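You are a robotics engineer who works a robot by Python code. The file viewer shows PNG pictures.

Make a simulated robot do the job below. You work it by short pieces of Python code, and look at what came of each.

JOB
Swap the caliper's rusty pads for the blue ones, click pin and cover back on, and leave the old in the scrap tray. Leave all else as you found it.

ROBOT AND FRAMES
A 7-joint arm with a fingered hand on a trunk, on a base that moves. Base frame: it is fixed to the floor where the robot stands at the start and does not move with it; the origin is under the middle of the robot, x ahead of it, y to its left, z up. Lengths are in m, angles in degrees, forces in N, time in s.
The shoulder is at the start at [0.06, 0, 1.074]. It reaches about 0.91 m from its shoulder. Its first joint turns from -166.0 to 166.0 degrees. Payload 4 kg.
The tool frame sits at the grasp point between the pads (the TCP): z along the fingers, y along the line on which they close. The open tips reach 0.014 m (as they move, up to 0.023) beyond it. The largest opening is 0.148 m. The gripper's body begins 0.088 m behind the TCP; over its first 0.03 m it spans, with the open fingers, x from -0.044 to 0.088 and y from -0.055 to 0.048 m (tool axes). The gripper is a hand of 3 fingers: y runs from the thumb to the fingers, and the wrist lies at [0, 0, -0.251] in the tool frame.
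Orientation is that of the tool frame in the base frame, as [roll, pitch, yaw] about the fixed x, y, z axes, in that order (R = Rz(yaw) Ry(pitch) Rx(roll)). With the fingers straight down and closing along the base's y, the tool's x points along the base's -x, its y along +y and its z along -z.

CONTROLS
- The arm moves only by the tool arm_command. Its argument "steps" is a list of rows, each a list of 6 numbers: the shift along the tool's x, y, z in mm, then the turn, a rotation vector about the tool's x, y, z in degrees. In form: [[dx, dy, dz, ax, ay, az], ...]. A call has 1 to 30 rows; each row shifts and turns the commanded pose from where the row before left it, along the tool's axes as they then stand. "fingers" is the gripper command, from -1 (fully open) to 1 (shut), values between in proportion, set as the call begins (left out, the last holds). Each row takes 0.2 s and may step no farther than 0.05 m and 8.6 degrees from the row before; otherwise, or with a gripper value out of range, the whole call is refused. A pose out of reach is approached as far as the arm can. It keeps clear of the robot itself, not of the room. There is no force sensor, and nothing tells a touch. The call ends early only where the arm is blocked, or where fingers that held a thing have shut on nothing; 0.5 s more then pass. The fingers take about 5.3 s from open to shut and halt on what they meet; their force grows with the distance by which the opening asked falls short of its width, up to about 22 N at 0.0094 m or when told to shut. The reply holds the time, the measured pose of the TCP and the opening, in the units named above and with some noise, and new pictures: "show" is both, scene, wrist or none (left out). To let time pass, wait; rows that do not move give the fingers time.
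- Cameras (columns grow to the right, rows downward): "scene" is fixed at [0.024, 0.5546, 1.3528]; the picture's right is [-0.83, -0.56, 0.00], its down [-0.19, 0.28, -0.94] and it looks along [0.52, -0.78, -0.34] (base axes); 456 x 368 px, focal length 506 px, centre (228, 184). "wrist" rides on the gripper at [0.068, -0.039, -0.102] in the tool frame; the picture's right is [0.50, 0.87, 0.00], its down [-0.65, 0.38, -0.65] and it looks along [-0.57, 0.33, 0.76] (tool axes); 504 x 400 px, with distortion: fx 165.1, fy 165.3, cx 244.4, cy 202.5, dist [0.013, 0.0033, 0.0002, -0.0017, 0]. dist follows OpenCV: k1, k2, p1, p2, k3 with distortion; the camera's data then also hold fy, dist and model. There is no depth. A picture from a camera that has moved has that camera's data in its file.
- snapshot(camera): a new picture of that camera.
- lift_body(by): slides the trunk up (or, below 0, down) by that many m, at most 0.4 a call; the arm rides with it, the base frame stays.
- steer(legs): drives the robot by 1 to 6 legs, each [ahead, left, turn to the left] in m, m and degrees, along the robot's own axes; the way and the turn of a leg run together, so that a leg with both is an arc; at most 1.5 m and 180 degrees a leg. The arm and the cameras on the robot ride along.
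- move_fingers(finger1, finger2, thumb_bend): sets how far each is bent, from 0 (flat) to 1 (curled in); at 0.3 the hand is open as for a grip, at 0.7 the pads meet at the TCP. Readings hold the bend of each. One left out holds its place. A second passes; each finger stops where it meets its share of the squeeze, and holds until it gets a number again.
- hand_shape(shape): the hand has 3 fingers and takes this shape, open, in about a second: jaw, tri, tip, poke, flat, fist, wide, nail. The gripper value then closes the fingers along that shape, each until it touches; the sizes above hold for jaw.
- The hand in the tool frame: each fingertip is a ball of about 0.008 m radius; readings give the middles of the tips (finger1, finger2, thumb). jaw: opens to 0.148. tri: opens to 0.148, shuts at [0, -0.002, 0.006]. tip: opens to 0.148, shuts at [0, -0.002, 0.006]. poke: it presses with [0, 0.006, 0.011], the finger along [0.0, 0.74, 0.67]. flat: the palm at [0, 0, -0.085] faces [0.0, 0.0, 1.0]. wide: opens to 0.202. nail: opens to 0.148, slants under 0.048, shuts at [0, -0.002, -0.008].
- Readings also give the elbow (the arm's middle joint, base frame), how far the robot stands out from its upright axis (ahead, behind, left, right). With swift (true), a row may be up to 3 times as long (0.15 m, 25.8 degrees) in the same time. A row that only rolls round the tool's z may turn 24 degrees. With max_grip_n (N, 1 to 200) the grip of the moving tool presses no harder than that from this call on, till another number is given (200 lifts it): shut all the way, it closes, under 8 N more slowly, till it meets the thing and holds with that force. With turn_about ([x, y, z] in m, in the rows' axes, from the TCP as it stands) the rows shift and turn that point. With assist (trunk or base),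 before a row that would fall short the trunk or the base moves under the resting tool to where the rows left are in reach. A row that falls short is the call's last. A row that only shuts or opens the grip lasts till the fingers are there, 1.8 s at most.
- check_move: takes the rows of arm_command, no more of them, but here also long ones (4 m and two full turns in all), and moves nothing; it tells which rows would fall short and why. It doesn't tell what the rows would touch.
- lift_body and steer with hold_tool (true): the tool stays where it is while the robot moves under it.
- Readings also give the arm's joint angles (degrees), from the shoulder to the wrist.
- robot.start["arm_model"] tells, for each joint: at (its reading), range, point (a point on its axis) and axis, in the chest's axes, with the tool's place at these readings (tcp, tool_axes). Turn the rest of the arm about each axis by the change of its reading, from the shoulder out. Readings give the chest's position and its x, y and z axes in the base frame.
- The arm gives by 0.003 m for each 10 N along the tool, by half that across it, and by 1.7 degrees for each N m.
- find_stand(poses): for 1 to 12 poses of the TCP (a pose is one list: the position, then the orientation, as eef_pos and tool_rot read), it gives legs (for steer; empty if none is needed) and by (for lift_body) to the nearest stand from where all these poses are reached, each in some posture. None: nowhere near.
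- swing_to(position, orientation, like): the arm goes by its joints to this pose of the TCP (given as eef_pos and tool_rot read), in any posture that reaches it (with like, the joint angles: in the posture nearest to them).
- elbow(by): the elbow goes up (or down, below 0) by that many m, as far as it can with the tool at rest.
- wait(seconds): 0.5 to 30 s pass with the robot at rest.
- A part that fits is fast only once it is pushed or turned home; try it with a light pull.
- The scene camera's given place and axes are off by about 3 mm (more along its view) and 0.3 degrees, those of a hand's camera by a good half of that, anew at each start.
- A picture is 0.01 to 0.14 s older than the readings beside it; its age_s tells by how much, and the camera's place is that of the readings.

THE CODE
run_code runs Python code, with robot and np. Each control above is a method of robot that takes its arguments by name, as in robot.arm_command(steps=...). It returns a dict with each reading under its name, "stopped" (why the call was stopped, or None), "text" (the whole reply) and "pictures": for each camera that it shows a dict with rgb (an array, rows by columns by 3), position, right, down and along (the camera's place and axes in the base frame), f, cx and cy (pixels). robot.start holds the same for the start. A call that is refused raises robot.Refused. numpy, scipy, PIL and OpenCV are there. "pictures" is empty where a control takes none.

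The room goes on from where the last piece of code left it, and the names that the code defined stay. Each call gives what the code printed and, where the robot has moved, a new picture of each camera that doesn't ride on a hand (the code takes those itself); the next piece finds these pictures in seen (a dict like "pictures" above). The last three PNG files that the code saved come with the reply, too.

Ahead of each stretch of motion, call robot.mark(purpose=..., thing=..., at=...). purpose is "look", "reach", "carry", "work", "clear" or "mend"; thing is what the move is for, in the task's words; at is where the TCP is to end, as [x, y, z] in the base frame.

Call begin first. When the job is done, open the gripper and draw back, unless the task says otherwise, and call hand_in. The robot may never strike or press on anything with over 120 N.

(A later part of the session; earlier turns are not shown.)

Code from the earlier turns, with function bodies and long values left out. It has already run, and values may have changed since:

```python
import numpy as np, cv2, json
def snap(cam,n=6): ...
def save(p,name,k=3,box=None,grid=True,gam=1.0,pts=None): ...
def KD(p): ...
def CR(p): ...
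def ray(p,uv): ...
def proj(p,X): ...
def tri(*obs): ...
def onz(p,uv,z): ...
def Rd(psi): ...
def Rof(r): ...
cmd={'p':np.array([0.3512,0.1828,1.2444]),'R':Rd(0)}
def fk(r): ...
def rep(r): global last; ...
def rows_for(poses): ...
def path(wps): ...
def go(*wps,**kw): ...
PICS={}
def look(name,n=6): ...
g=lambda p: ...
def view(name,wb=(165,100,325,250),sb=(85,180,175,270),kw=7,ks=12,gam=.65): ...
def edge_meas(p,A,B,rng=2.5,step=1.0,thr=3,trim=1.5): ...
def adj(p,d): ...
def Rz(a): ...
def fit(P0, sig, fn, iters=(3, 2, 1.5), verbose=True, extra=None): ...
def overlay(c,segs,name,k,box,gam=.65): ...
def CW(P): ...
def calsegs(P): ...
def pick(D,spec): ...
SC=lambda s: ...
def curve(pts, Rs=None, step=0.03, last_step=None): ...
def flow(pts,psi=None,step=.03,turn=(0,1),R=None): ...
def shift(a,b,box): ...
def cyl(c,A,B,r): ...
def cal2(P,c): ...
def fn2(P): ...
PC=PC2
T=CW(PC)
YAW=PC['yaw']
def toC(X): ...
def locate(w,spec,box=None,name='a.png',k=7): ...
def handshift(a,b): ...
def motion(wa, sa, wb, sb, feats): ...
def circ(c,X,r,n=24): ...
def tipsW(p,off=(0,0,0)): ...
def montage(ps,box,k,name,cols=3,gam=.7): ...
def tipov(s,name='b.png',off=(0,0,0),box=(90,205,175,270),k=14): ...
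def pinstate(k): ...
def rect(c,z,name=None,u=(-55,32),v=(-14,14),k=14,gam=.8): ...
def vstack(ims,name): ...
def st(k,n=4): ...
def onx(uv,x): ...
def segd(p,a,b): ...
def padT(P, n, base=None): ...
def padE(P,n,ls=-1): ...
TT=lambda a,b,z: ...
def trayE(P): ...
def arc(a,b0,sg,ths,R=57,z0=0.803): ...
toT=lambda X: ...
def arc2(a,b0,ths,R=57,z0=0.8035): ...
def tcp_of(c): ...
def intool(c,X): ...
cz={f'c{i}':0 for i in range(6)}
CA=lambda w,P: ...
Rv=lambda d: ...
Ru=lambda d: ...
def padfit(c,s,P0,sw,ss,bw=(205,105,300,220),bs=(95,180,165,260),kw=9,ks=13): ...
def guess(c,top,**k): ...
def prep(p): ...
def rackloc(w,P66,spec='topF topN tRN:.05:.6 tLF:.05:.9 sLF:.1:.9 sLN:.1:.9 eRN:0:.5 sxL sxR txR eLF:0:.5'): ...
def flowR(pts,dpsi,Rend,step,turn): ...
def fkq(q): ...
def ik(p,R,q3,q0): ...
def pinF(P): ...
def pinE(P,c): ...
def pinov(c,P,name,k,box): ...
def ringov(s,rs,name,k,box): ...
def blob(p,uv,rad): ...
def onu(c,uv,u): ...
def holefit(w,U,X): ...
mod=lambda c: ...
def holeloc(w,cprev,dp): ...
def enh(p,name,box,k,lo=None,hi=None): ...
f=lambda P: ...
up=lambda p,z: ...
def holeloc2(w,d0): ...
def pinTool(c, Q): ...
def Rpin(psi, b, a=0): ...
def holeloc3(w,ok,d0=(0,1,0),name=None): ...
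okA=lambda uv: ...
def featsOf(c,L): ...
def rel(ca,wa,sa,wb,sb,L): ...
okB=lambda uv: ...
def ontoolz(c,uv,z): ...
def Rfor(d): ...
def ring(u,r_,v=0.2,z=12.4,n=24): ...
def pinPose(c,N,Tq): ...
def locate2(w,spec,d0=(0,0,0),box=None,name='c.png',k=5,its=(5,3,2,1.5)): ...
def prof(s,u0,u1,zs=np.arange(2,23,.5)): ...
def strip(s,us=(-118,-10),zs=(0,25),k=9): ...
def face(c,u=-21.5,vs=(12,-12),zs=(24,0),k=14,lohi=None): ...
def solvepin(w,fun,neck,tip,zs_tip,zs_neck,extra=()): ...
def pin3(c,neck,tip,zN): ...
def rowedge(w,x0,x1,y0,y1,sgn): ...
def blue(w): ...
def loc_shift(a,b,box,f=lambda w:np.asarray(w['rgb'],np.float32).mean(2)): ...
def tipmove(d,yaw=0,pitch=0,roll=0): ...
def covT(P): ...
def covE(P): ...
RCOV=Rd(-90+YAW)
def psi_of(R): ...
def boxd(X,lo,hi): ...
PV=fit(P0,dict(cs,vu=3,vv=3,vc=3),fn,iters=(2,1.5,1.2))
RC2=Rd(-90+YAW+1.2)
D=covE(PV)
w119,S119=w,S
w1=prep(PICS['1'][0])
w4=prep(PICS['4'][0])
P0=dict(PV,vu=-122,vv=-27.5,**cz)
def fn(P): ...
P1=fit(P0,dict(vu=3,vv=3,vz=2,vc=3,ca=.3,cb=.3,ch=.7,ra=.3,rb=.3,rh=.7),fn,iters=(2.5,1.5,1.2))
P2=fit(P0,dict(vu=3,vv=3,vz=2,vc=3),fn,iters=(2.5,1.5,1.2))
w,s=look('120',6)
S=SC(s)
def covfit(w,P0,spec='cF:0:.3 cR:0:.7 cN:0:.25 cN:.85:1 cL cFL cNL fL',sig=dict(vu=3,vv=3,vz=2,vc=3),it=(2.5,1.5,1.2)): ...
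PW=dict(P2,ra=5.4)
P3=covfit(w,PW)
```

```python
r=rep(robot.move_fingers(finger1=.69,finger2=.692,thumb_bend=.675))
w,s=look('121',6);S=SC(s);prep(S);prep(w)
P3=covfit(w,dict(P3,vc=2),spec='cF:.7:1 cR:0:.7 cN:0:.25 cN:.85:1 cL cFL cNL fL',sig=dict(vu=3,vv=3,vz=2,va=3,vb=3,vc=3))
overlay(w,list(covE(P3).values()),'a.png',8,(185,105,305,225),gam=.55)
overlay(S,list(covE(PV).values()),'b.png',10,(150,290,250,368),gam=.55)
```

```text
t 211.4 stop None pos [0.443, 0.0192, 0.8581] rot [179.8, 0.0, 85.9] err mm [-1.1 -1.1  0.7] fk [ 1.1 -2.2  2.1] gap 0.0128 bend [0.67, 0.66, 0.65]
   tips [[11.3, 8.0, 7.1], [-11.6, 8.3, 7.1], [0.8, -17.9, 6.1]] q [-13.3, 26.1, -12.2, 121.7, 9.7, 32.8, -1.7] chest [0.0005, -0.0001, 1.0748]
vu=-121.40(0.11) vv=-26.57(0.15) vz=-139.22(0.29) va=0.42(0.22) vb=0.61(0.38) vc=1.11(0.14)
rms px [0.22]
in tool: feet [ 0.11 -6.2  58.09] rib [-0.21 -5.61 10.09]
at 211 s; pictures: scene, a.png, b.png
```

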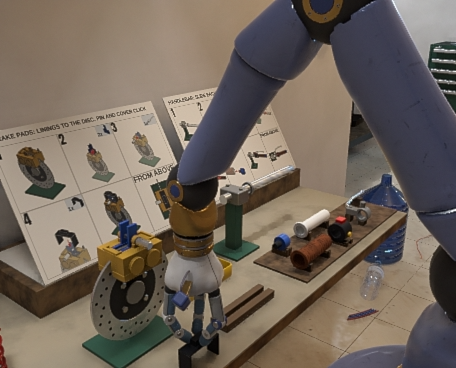

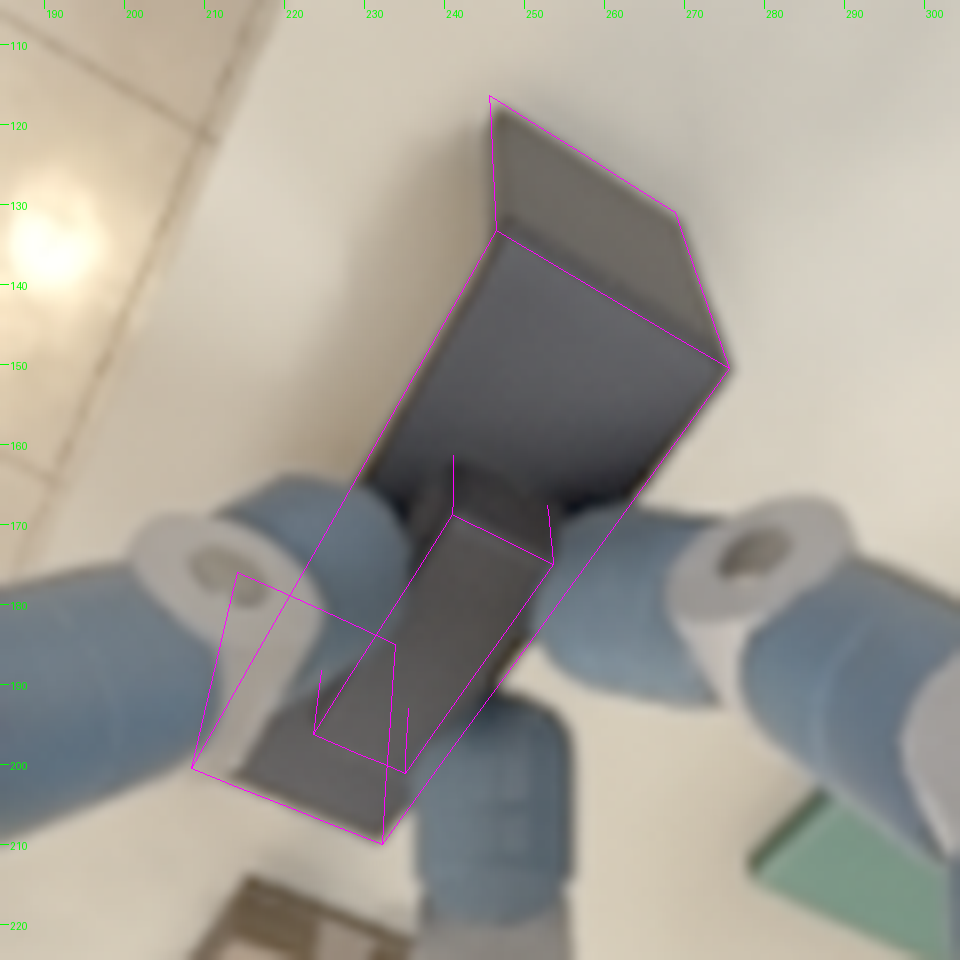

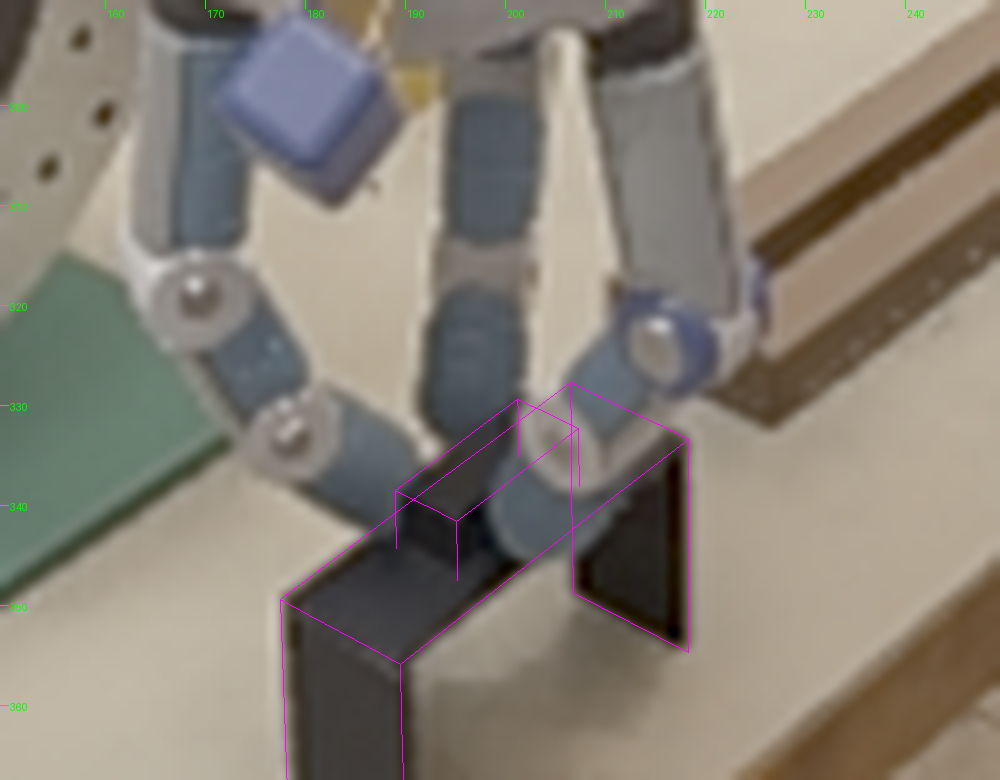

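```python
robot.mark(purpose='carry',thing='cover',at=T(5.8,0,58).round(4).tolist())
a=path([(T(-117,-25.3,-120),None,.011)])
cp=dict(cmd);cmd['p']=a[-1][0]
wp=flow([T(-120,-22,-60),T(-118,-4,60),T(-85,0,98),T(5.8,0,98),T(5.8,0,80)],R=RCOV,step=.028)
cmd.update(cp)
r=go((a[-1][0],None,.02),*wp,(T(5.8,0,69),None,.011))
w,s=look('122',8);S=SC(s);prep(S);prep(w)
save(w,'a.png',6,(160,80,330,240),gam=.6)
save(S,'b.png',11,(85,190,175,280),gam=.7)
```

```text
t 214.7 stop None pos [0.5705, 0.0336, 1.0588] rot [-179.7, 0.0, 84.9] err mm [ 2.1 -1.   2. ] fk [ 2.3 -2.6  2.6] gap 0.0123 bend [0.67, 0.67, 0.65]
   tips [[9.8, 8.6, 6.6], [-10.9, 7.8, 6.7], [-0.6, -17.1, 6.5]] q [-12.7, 28.5, -13.7, 76.4, 6.7, 76.2, 4.1] chest [0.0006, -0.0001, 1.0749]
   extra {"joints allow a turn about the tool's z of": [200.0, -190.0]}
at 215 s; pictures: scene, a.png, b.png
```

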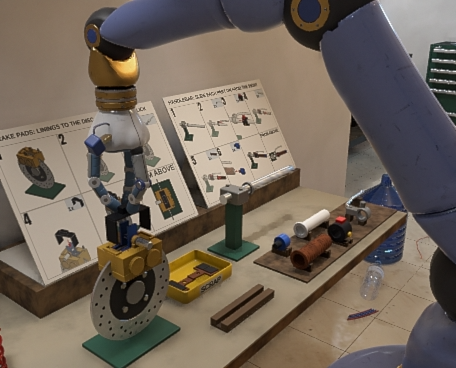

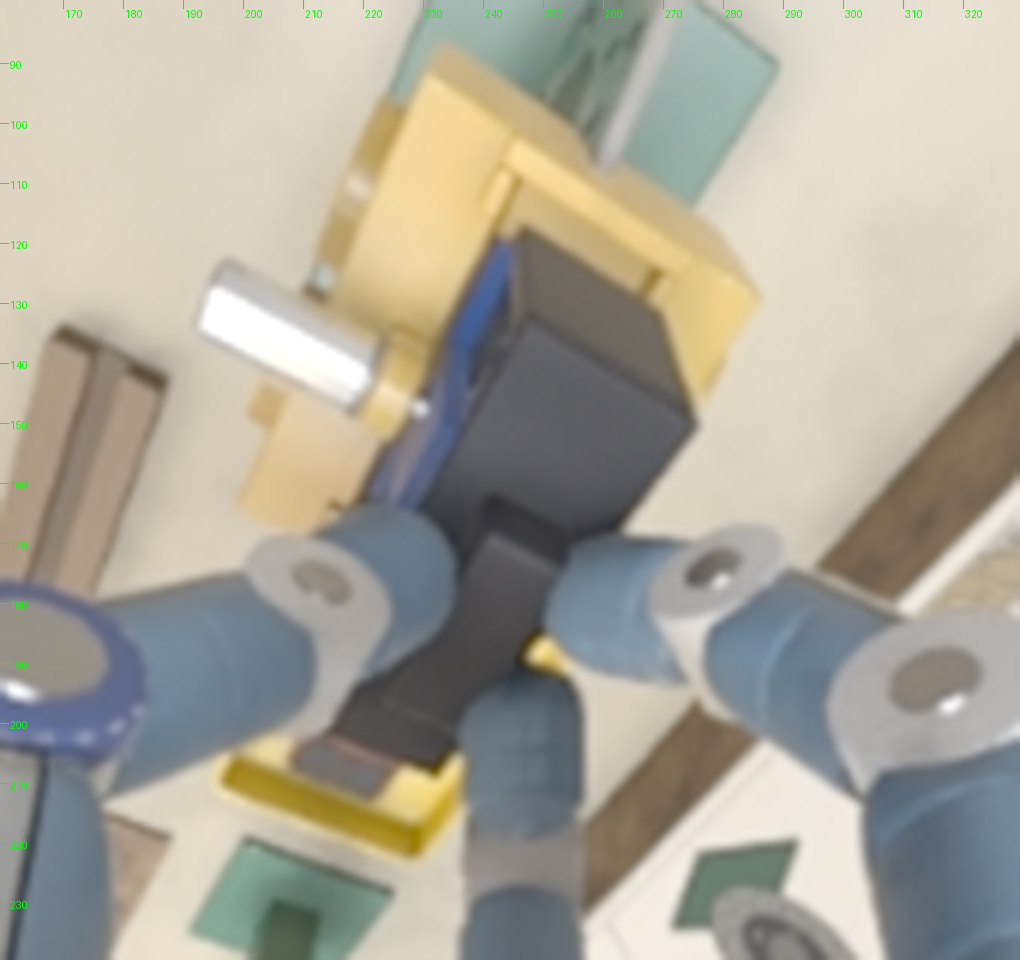

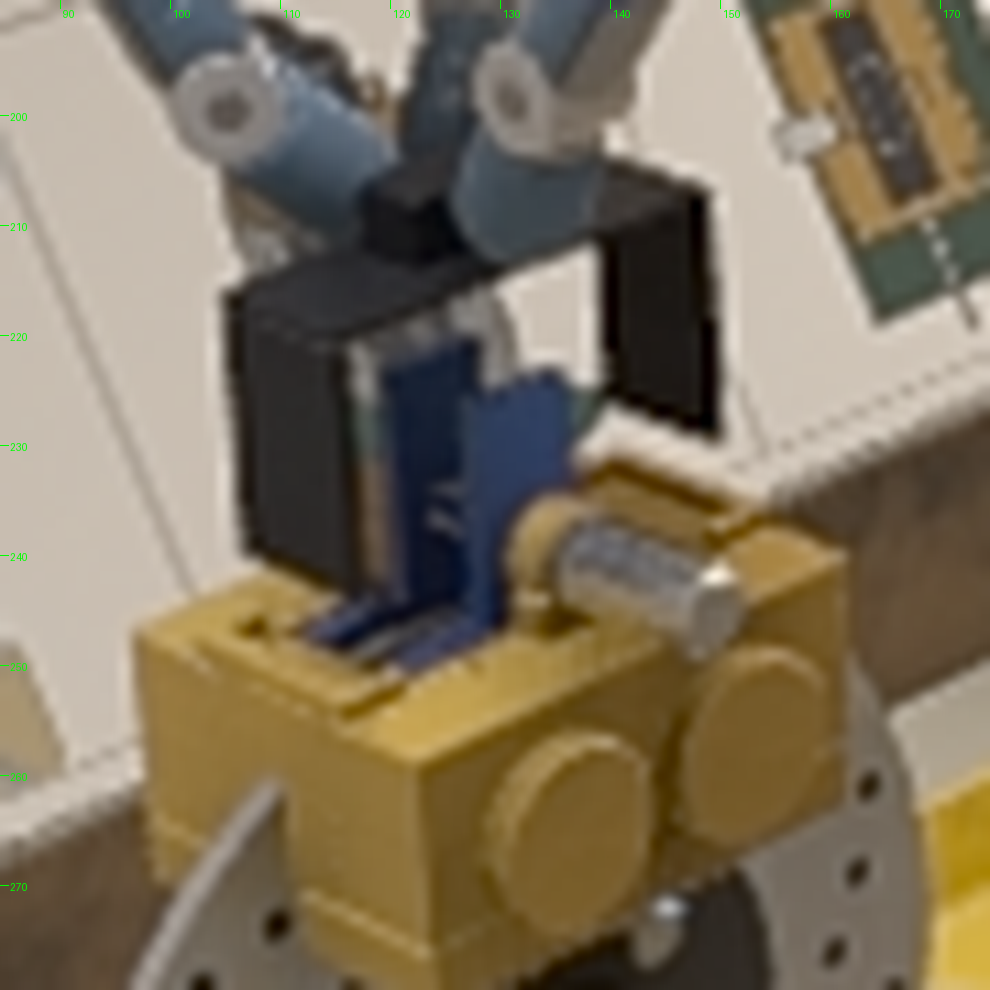

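```python
LS='bN:0:.4 bF:0:.2 bL bNL bFL gL:.55:1 gF:0:.2'
print(list(cal2(PC,w)))
WS='cF:.7:1 cR:.3:.7 cN:0:.25 cL cFL cNL'
SS='cFL:0:.8 cNL:0:.6 cNR:0:.8 cFR:.4:.8 cR:0:.4 cN:.55:.7 cF:.75:1'
def covpose(k,z0,ov=None,ls='bN:0:.4 bF:0:.2 bL bNL bFL gN gL:0:.3',ws=WS,ss=SS):
    w_,s_=PICS[k];S_=prep(SC(s_));c=locate(w_,ls)
    P0=dict(PW,vu=0,vv=0,vz=48+z0,va=0,vb=0,vc=0)
    P=fit(P0,dict(vu=3,vv=3,vz=3,va=2,vb=2,vc=2),lambda P:[(c,pick(covE(P),ws)),(S_,pick(covE(P),ss))],iters=(2.5,1.5,1.2))
    F=covT(P);print(k,'feet L',toC(F(0,35,0)).round(2),'R',toC(F(0,-35,0)).round(2),'in tool',intool(c,F(0,0,0)))
    if ov:
        overlay(c,pick(covE(P),ws)+pick(cal2(PC,c),ls),'a.png',6,(160,60,330,230));overlay(S_,pick(covE(P),ss),'b.png',11,(85,190,175,280))
    return P,c
Pr4,_=covpose('4',0);Pr6,c6=covpose('6',0)
Pn,cn=covpose('122',13,True)
```

```text
['cN', 'cF', 'cL', 'cR', 'cFL', 'cNR', 'bN', 'bF', 'bL', 'bR', 'bNL', 'bFL', 'bNR', 'rL', 'rR', 'rN', 'rF', 'rLb', 'rNb', 'rFL', 'gN', 'gF', 'gL', 'gR', 'p1', 'p2', 'pe', 'pi', 'wN', 'wF', 'wL', 'wR', 'nF', 'nN', 'nNR', 'nFL', 'nNL', 'fF', 'fN', 'fNR', 'fFL', 'fNL']
c0=-0.34(0.24) c1=0.58(0.25) c2=-1.03(0.40) c3=0.01(0.06) c4=0.07(0.06) c5=-0.09(0.10)
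rms px [0.13]
tcp in caliper [ 6.31  1.09 57.71] cmd [ 6.49  0.98 58.15] rot err [-0.08  0.   -0.22]
vu=-0.54(0.13) vv=0.76(0.13) vz=48.81(0.32) va=1.62(0.31) vb=2.72(0.40) vc=0.39(0.16)
rms px [0.16, 0.31]
4 feet L [-3.02 37.09  1.87] R [ -2.64 -32.88  -0.11] in tool [ 1.09 -9.14 56.83]
c0=0.64(0.25) c1=0.19(0.26) c2=-0.36(0.43) c3=-0.03(0.06) c4=0.15(0.06) c5=-0.09(0.10)
rms px [0.14]
tcp in caliper [ 5.13  0.3  58.8 ] cmd [ 6.49  0.98 56.45] rot err [-0.1   0.03 -0.36]
vu=-0.81(0.13) vv=0.99(0.13) vz=49.27(0.31) va=1.89(0.31) vb=2.65(0.40) vc=0.50(0.16)
rms px [0.18, 0.34]
6 feet L [-3.3  37.54  2.5 ] R [ -2.79 -32.42   0.19] in tool [ 2.35 -8.15 57.45]
c0=-0.28(0.26) c1=-0.08(0.27) c2=0.10(0.46) c3=-0.02(0.06) c4=-0.01(0.07) c5=-0.05(0.10)
rms px [0.13]
tcp in caliper [ 7.24 -2.39 71.14] cmd [ 5.8 -0.  69. ] rot err [ 0.09  0.35 -0.02]
vu=-0.55(0.14) vv=-0.88(0.12) vz=60.77(0.25) va=-0.89(0.30) vb=-2.78(0.37) vc=1.85(0.14)
rms px [0.2, 0.33]
122 feet L [ 0.7  33.44 12.29] R [  2.9  -36.52  13.37] in tool [ 0.78 -5.08 58.34]
at 215 s; pictures: a.png, b.png
```

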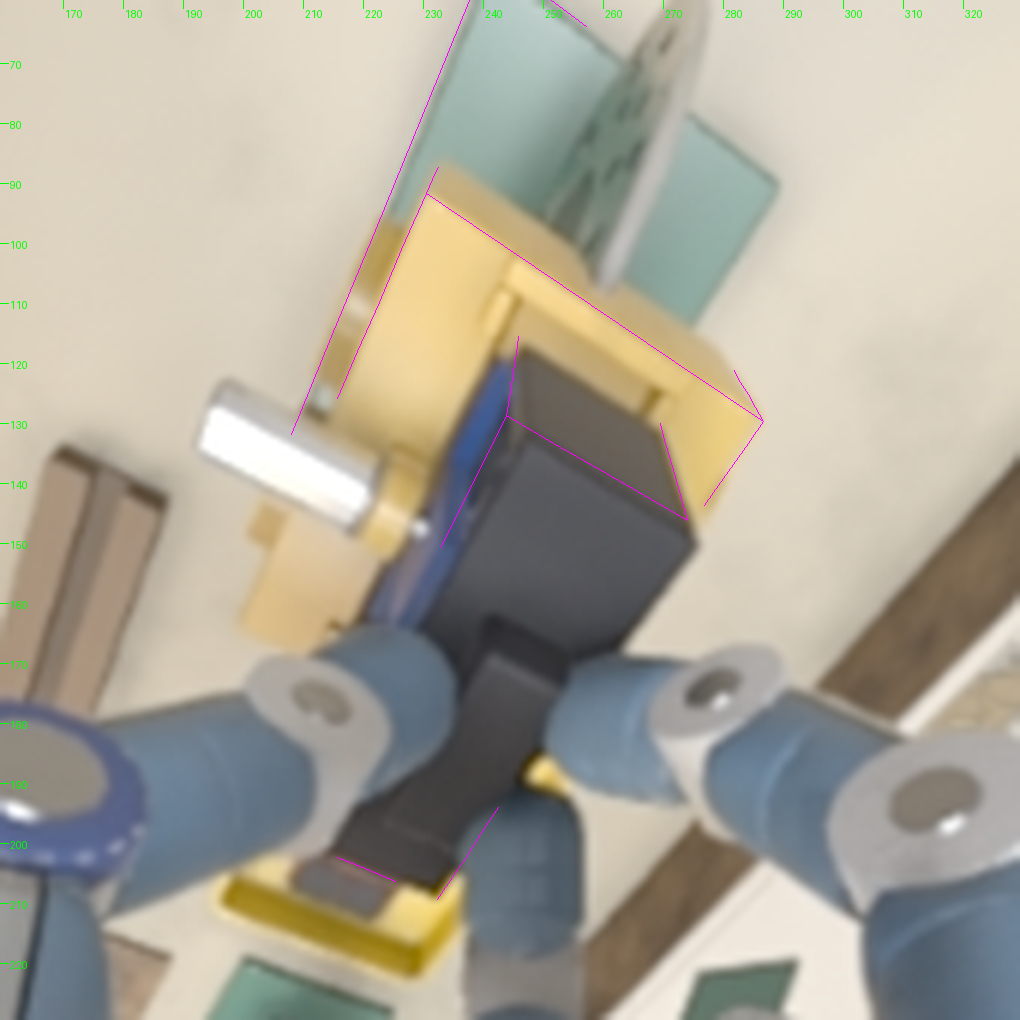

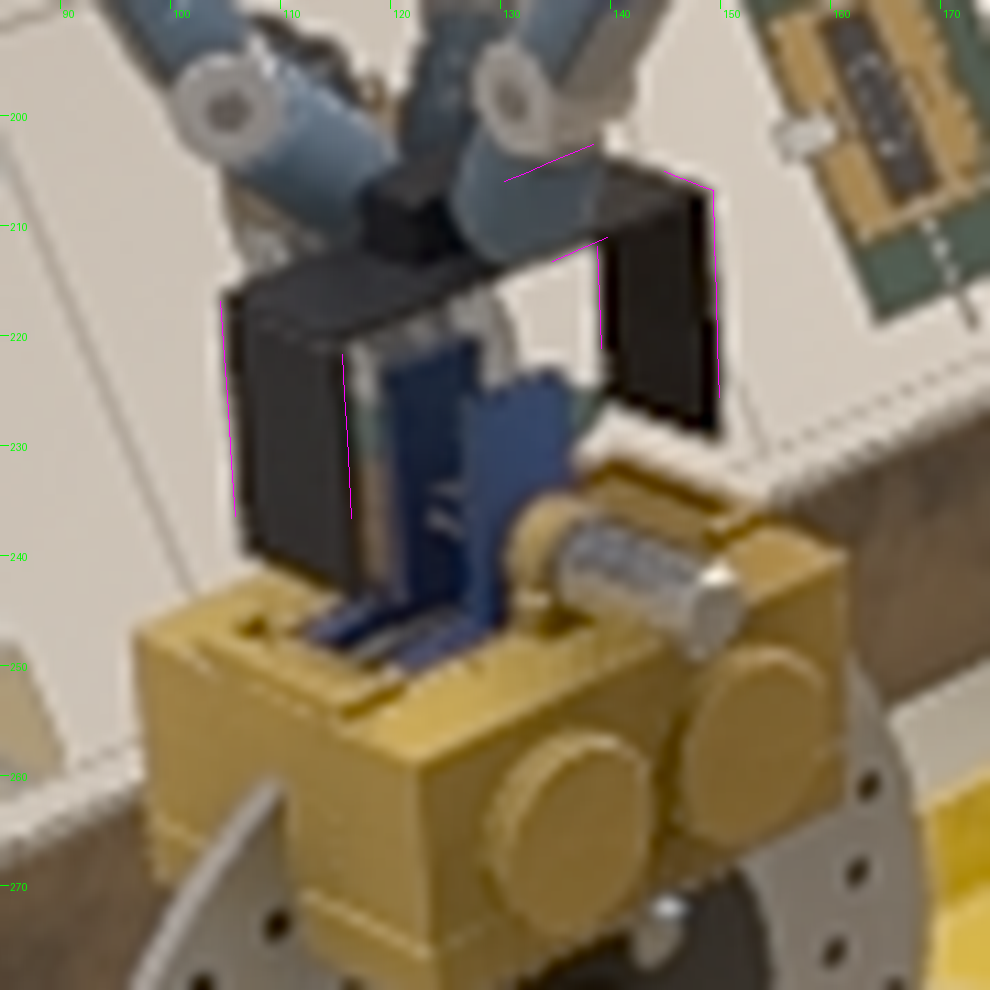

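```python
WS='cF:.72:1 cF:0:.12 cR:.3:1 cN:0:.3 cL cFL cNL fL'
SS='cFL:0:.95 cFR:.4:.9 cNR:0:.95 cR:0:.7 fR fL:.3:1'
def covpose(k,g,ov=None,ls='bN:0:.4 bF:0:.2 bL bNL bFL gN:0:.4 gL:.6:1',ws=WS,ss=SS,sg=1.0):
    w_,s_=PICS[k];S_=prep(SC(s_));c=locate(w_,ls)
    P0=dict(PW,vu=g[0],vv=g[1],vz=48+g[2],va=0,vb=0,vc=0)
    P=fit(P0,dict(vu=3,vv=3,vz=3,va=sg,vb=sg,vc=sg),lambda P:[(c,pick(covE(P),ws)),(S_,pick(covE(P),ss))],iters=(1.5,1.2,1.0))
    F=covT(P);print(k,'feet L',toC(F(0,35,0)).round(2),'R',toC(F(0,-35,0)).round(2),'in tool',intool(c,F(0,0,0)))
    if ov:
        overlay(c,pick(covE(P),ws)+pick(cal2(PC,c),ls),'a.png',6,(160,60,330,230));overlay(S_,pick(covE(P),ss),'b.png',11,(85,190,175,280))
    return P,c
WS0='cF:.72:1 cF:0:.12 cR:.3:1 cN:0:.3 cL cFL:0:.8 cNL:0:.8';SS0='cFL:0:.85 cFR:.4:.8 cNR:0:.85 cR:0:.7'
Pr4,_=covpose('4',(0,0,0),ws=WS0,ss=SS0);Pr6,c6=covpose('6',(0,0,0),ws=WS0,ss=SS0)
_=covpose('122',(1.3,-2.3,13),ws=WS0,ss=SS0)
Pn,cn=covpose('122',(1.3,-2.3,13),True)
```

```text
c0=-0.29(0.25) c1=0.53(0.24) c2=-0.93(0.41) c3=0.04(0.06) c4=0.09(0.06) c5=-0.09(0.11)
rms px [0.15]
tcp in caliper [ 6.31  1.09 57.77] cmd [ 6.49  0.98 58.15] rot err [-0.05  0.02 -0.22]
vu=-0.55(0.13) vv=0.33(0.14) vz=47.55(0.35) va=0.14(0.31) vb=-0.15(0.55) vc=-0.43(0.16)
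rms px [0.09, 0.16]
4 feet L [-0.15 35.44 -0.37] R [ -0.68 -34.55  -0.53] in tool [-0.59 -6.71 58.22]
c0=0.61(0.25) c1=0.04(0.24) c2=-0.27(0.43) c3=0.02(0.06) c4=0.15(0.06) c5=-0.06(0.11)
rms px [0.16]
tcp in caliper [ 5.13  0.25 58.82] cmd [ 6.49  0.98 56.45] rot err [-0.04  0.03 -0.33]
vu=-0.67(0.13) vv=0.53(0.15) vz=48.09(0.37) va=0.98(0.32) vb=1.04(0.61) vc=0.11(0.17)
rms px [0.12, 0.3]
6 feet L [-1.6  36.35  0.7 ] R [ -1.49 -33.64  -0.5 ] in tool [ 1.13 -6.65 58.72]
c0=-0.03(0.27) c1=-0.13(0.25) c2=0.08(0.47) c3=0.00(0.06) c4=0.08(0.06) c5=-0.08(0.11)
rms px [0.14]
tcp in caliper [ 7.29 -2.41 71.03] cmd [ 5.8 -0.  69. ] rot err [ 0.12  0.44 -0.06]
vu=1.15(0.12) vv=-2.02(0.14) vz=61.84(0.33) va=2.13(0.30) vb=1.31(0.48) vc=0.31(0.16)
rms px [0.16, 0.27]
122 feet L [-0.12 34.73 15.18] R [  0.2  -35.22  12.58] in tool [ 2.07 -6.81 57.21]
c0=-0.03(0.27) c1=-0.13(0.25) c2=0.08(0.47) c3=0.00(0.06) c4=0.08(0.06) c5=-0.08(0.11)
rms px [0.14]
tcp in caliper [ 7.29 -2.41 71.03] cmd [ 5.8 -0.  69. ] rot err [ 0.12  0.44 -0.06]
vu=1.22(0.12) vv=-2.33(0.11) vz=61.06(0.22) va=0.90(0.17) vb=0.03(0.38) vc=-0.04(0.16)
rms px [0.2, 0.35]
122 feet L [ 1.22 33.42 13.61] R [  1.18 -36.57  12.51] in tool [ 0.74 -5.64 58.01]
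at 215 s; pictures: a.png, b.png
```

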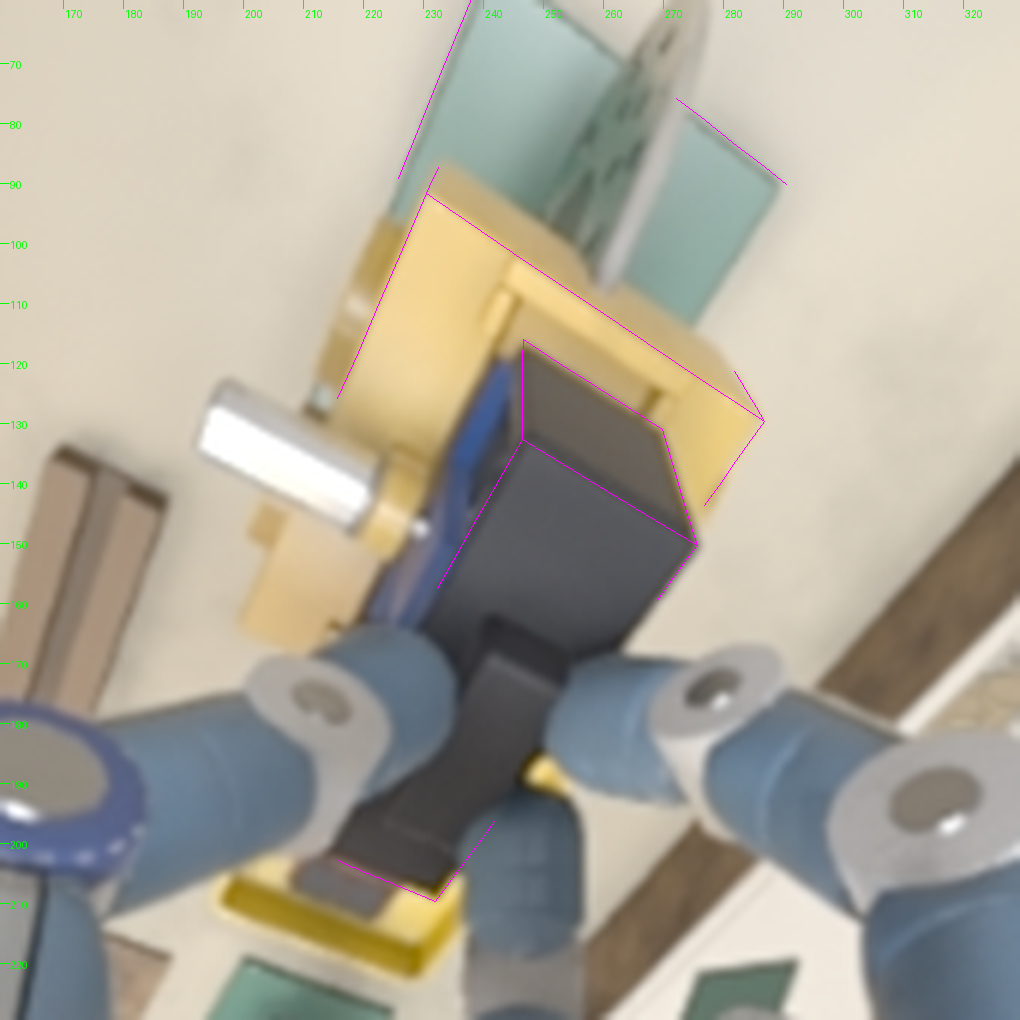

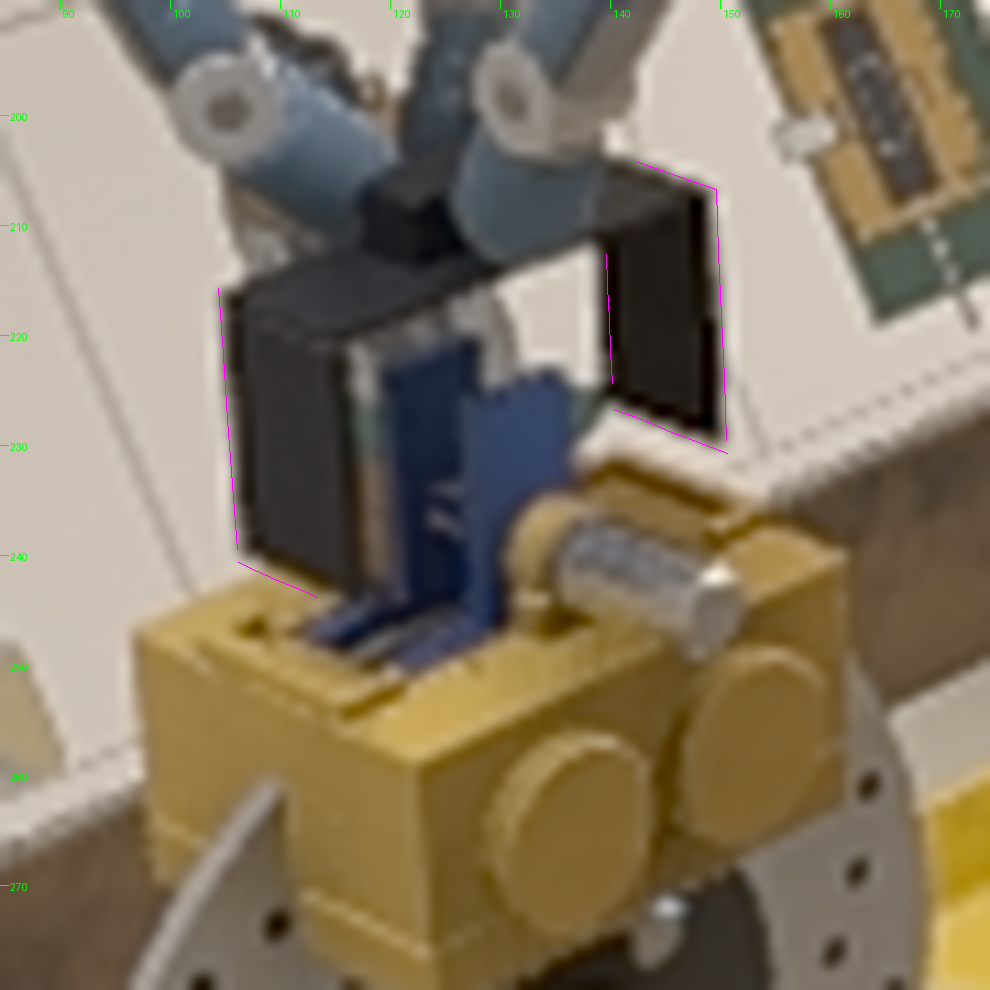

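```python
r=go((T(4.3,2.3,60.3),None,.006))
w,s=look('123',8)
Pn,cn=covpose('123',(-0.3,0,4.6),True,ss='cFL:0:.95 cFR:.4:.9 cNR:0:.95 cR:0:.7')
montage([PICS[k][0] for k in ('4','123')],(220,85,300,165),7,'c.png',2)
```

```text
t 215.4 stop None pos [0.5674, 0.0352, 1.0506] rot [-179.8, 0.0, 84.9] err mm [ 0.3 -1.8  2.5] fk [ 1.2 -1.4  2.7] gap 0.0109 bend [0.68, 0.67, 0.65]
   tips [[9.8, 8.6, 6.6], [-11.5, 8.5, 6.3], [-0.6, -17.1, 6.5]] q [-13.1, 28.2, -13.5, 78.4, 6.7, 74.3, 4.3] chest [0.0006, -0.0001, 1.0749]
   extra {"joints allow a turn about the tool's z of": [200.0, -190.0]}
c0=-0.07(0.26) c1=0.04(0.25) c2=0.14(0.44) c3=0.03(0.06) c4=0.14(0.06) c5=-0.08(0.11)
rms px [0.15]
tcp in caliper [ 4.81  0.22 61.76] cmd [ 4.3  2.3 60.3] rot err [ 0.1   0.37 -0.01]
vu=0.13(0.12) vv=-0.32(0.11) vz=52.29(0.23) va=-1.03(0.18) vb=0.40(0.41) vc=-0.58(0.16)
rms px [0.1, 0.2]
123 feet L [ 0.14 33.81  3.67] R [ -0.56 -36.18   4.93] in tool [-1.47 -4.65 57.49]
at 215 s; pictures: scene, a.png, b.png, c.png
```

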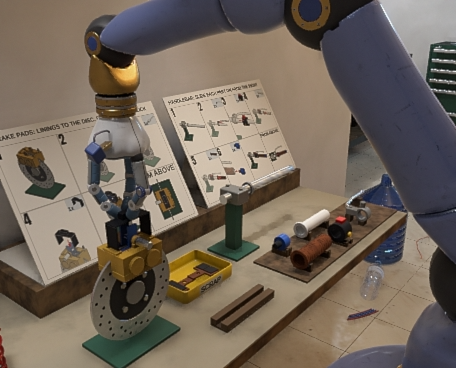

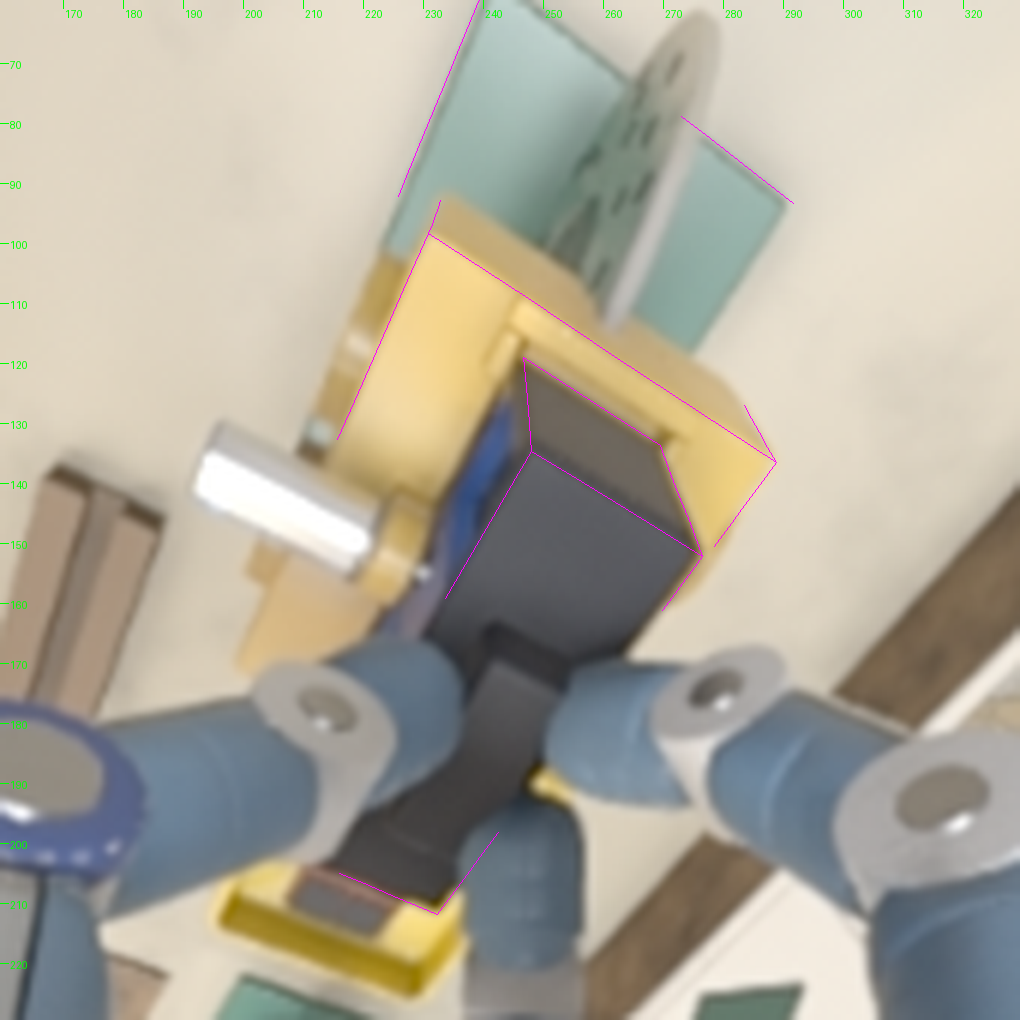

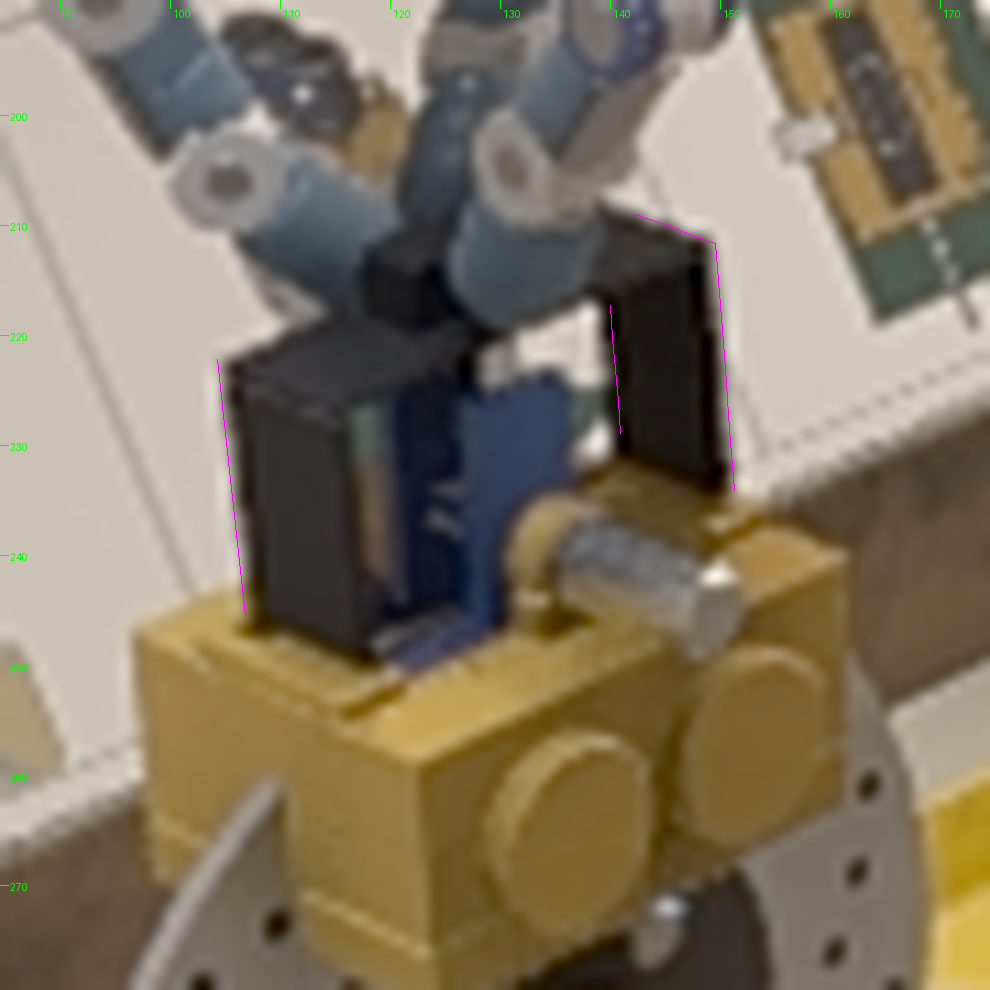

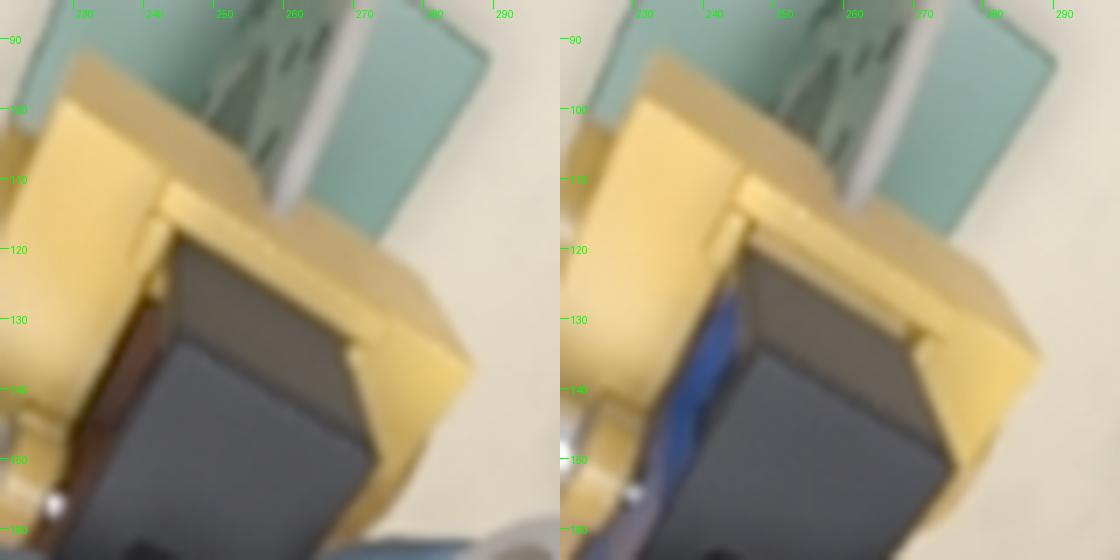

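```python
r=go((T(4.2,3.7,59.6),None,.006),(T(4.2,3.7,55.6),None,.002))
w,s=look('124',8)
Pn,cn=covpose('124',(-0.3,0.3,0),True,ws=WS0,ss=SS0)
montage([PICS[k][0] for k in ('4','124')],(220,85,300,165),7,'a.png',2)
montage([PICS[k][1] for k in ('4','124')],(92,200,165,265),9,'c.png',2)
```

```text
t 216.5 stop None pos [0.5682, 0.0374, 1.0489] rot [-180.0, 0.1, 84.8] err mm [ 1.  -1.   5.5] fk [ 0.7 -1.6  6. ] gap 0.0125 bend [0.67, 0.67, 0.67]
   tips [[9.9, 8.0, 8.2], [-8.3, 7.6, 6.8], [-0.5, -16.5, 9.2]] q [-13.3, 28.3, -13.5, 78.6, 6.6, 74.0, 4.6] chest [-0.0, -0.0001, 1.0751]
   extra {"joints allow a turn about the tool's z of": [200.0, -190.0]}
c0=0.71(0.26) c1=0.19(0.25) c2=-0.04(0.43) c3=0.08(0.06) c4=0.14(0.06) c5=-0.08(0.11)
rms px [0.17]
tcp in caliper [ 4.43  2.69 59.78] cmd [ 4.2  3.7 55.6] rot err [0.04 0.15 0.05]
vu=-0.62(0.13) vv=2.52(0.13) vz=50.00(0.36) va=-2.34(0.34) vb=0.78(0.62) vc=-0.16(0.17)
rms px [0.12, 0.31]
124 feet L [-1.19 35.53  0.62] R [ -1.35 -34.41   3.48] in tool [-2.15 -5.55 57.75]
at 216 s; pictures: scene, b.png, a.png, c.png
```

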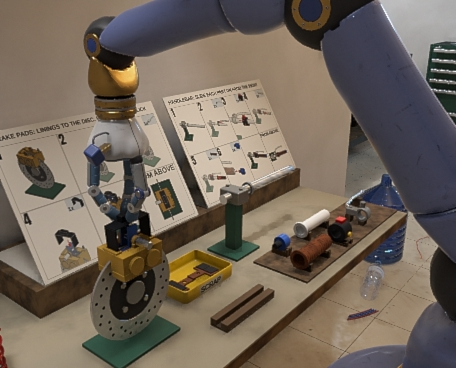

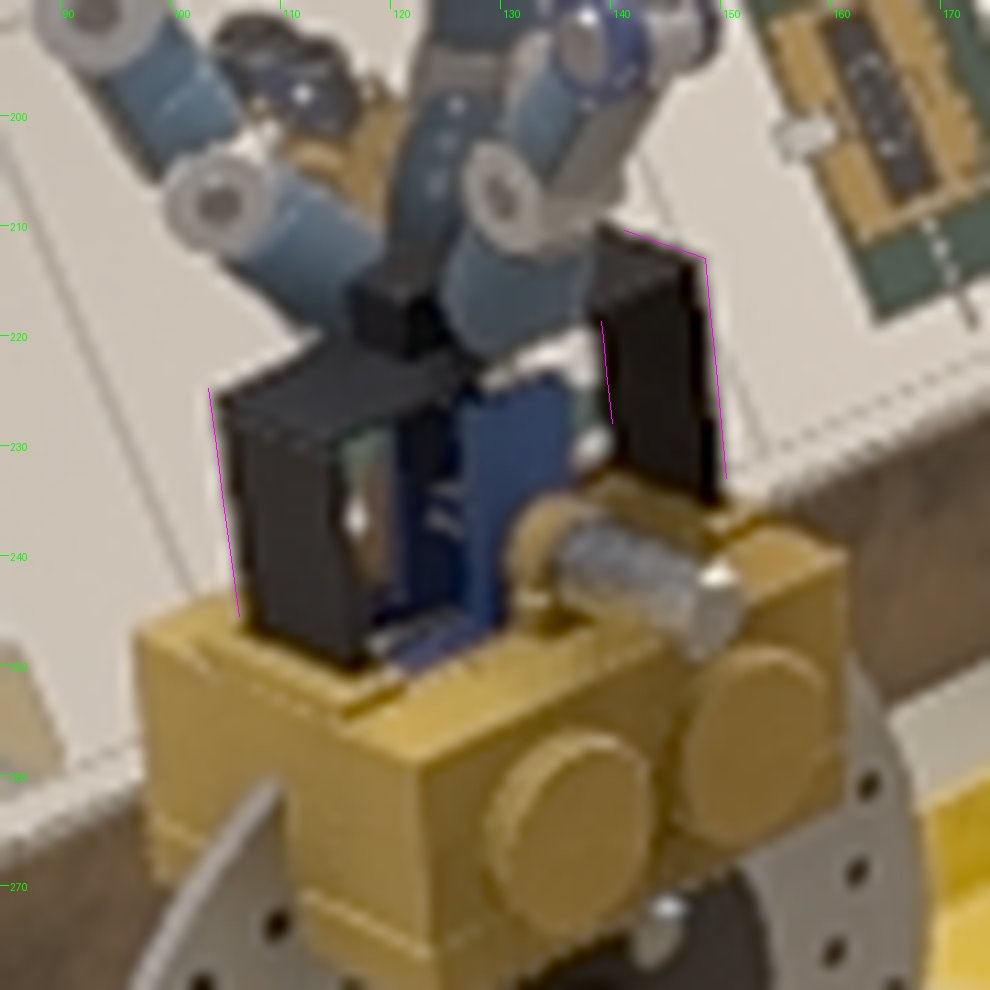

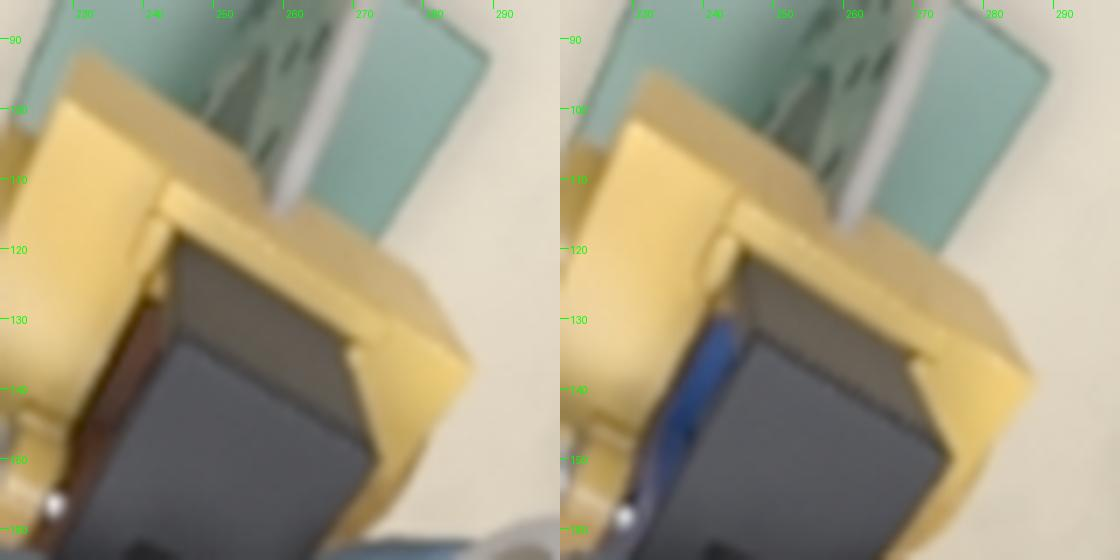

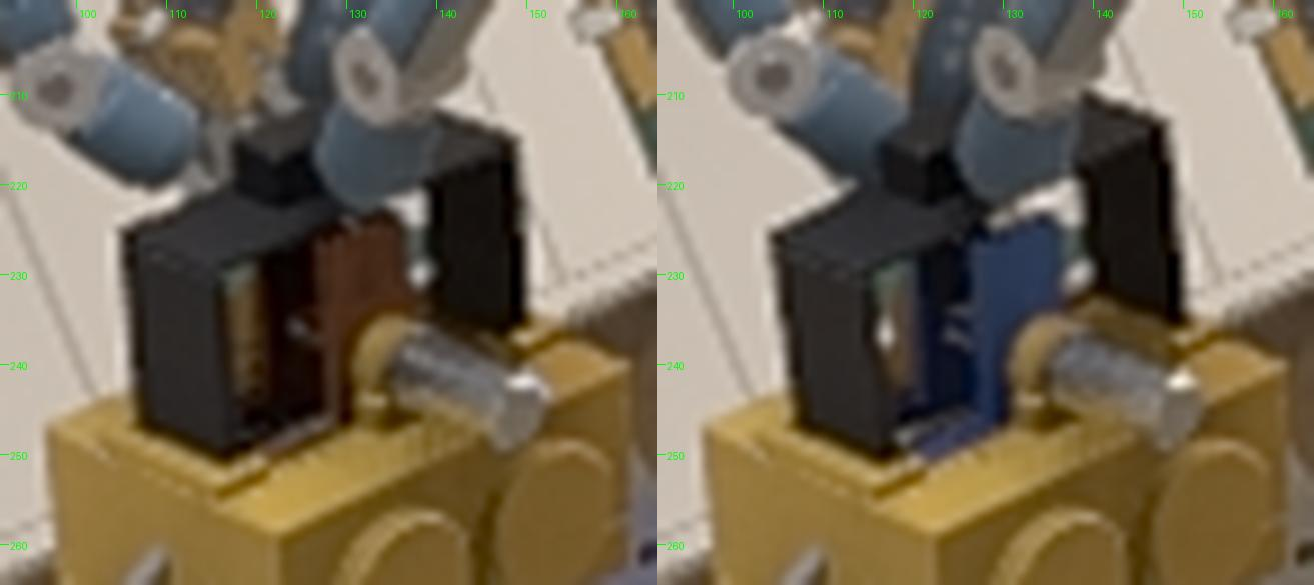

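```python
def eoff(c,A,B,rng=1.8):
    m=edge_meas(c,A,B,rng,step=.5)
    return np.median([ (uv-proj(c,[A+t*(B-A)])[0])@n for t,uv,n,g in m]),m[0][2]
D0=covE(dict(PW,vu=0,vv=0,vz=48,va=0,vb=0,vc=0))
for k in ('1','2','4','6','123','124'):
    S_=prep(SC(PICS[k][1]))
    print(k,[(sp,round(eoff(S_,*pick(D0,sp)[0])[0],2)) for sp in ('cFL:.05:.35','cFL:.35:.6','cFL:.55:.85','cNR:.05:.35','cNR:.35:.6','cNR:.55:.85')], [round(eoff(S_,*pick(cal2(PC,S_),sp)[0])[0],2) for sp in ('bFL','bNR')])
print(eoff(S_,*pick(D0,'cFL')[0])[1],eoff(S_,*pick(D0,'cNR')[0])[1])
for X in (T(12,35,0),T(-12,-35,0)):
    print([ (proj(S_,[X+T(*d)-T(0,0,0)])[0]-proj(S_,[X])[0]).round(2) for d in np.eye(3)])
enh(PICS['116'][0],'a.png',(175,85,320,175),9)
montage([PICS[k][1] for k in ('4','123','124','12')],(132,222,160,244),22,'b.png',2)
montage([PICS[k][0] for k in ('4','6','123','124')],(205,180,255,220),12,'c.png',2)
```

```text
1 [('cFL:.05:.35', np.float64(-0.1)), ('cFL:.35:.6', np.float64(-0.3)), ('cFL:.55:.85', np.float64(-0.1)), ('cNR:.05:.35', np.float64(0.4)), ('cNR:.35:.6', np.float64(0.2)), ('cNR:.55:.85', np.float64(0.3))] [np.float64(-0.1), np.float64(-0.0)]
2 [('cFL:.05:.35', np.float64(-0.1)), ('cFL:.35:.6', np.float64(-0.3)), ('cFL:.55:.85', np.float64(-0.1)), ('cNR:.05:.35', np.float64(0.4)), ('cNR:.35:.6', np.float64(0.2)), ('cNR:.55:.85', np.float64(0.3))] [np.float64(-0.1), np.float64(-0.0)]
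4 [('cFL:.05:.35', np.float64(-0.1)), ('cFL:.35:.6', np.float64(-0.4)), ('cFL:.55:.85', np.float64(-0.1)), ('cNR:.05:.35', np.float64(0.3)), ('cNR:.35:.6', np.float64(0.1)), ('cNR:.55:.85', np.float64(0.2))] [np.float64(-0.1), np.float64(-0.2)]
6 [('cFL:.05:.35', np.float64(-0.1)), ('cFL:.35:.6', np.float64(-0.4)), ('cFL:.55:.85', np.float64(-0.1)), ('cNR:.05:.35', np.float64(0.2)), ('cNR:.35:.6', np.float64(0.1)), ('cNR:.55:.85', np.float64(0.2))] [np.float64(-0.1), np.float64(-0.2)]
123 [('cFL:.05:.35', np.float64(-0.6)), ('cFL:.35:.6', np.float64(-0.7)), ('cFL:.55:.85', np.float64(-0.9)), ('cNR:.05:.35', np.float64(-0.3)), ('cNR:.35:.6', np.float64(-0.1)), ('cNR:.55:.85', np.float64(-0.6))] [np.float64(-0.1), np.float64(-0.2)]
124 [('cFL:.05:.35', np.float64(0.4)), ('cFL:.35:.6', np.float64(0.0)), ('cFL:.55:.85', np.float64(-0.1)), ('cNR:.05:.35', np.float64(0.6)), ('cNR:.35:.6', np.float64(0.3)), ('cNR:.55:.85', np.float64(0.2))] [np.float64(-0.1), np.float64(-0.2)]
[-0.9963  0.0864] [-0.9986  0.0532]
[array([-0.41, -0.19]), array([-0.51,  0.23]), array([-0.05, -0.57])]
[array([-0.42, -0.17]), array([-0.45,  0.21]), array([-0.03, -0.55])]
at 216 s; pictures: a.png, b.png, c.png
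```

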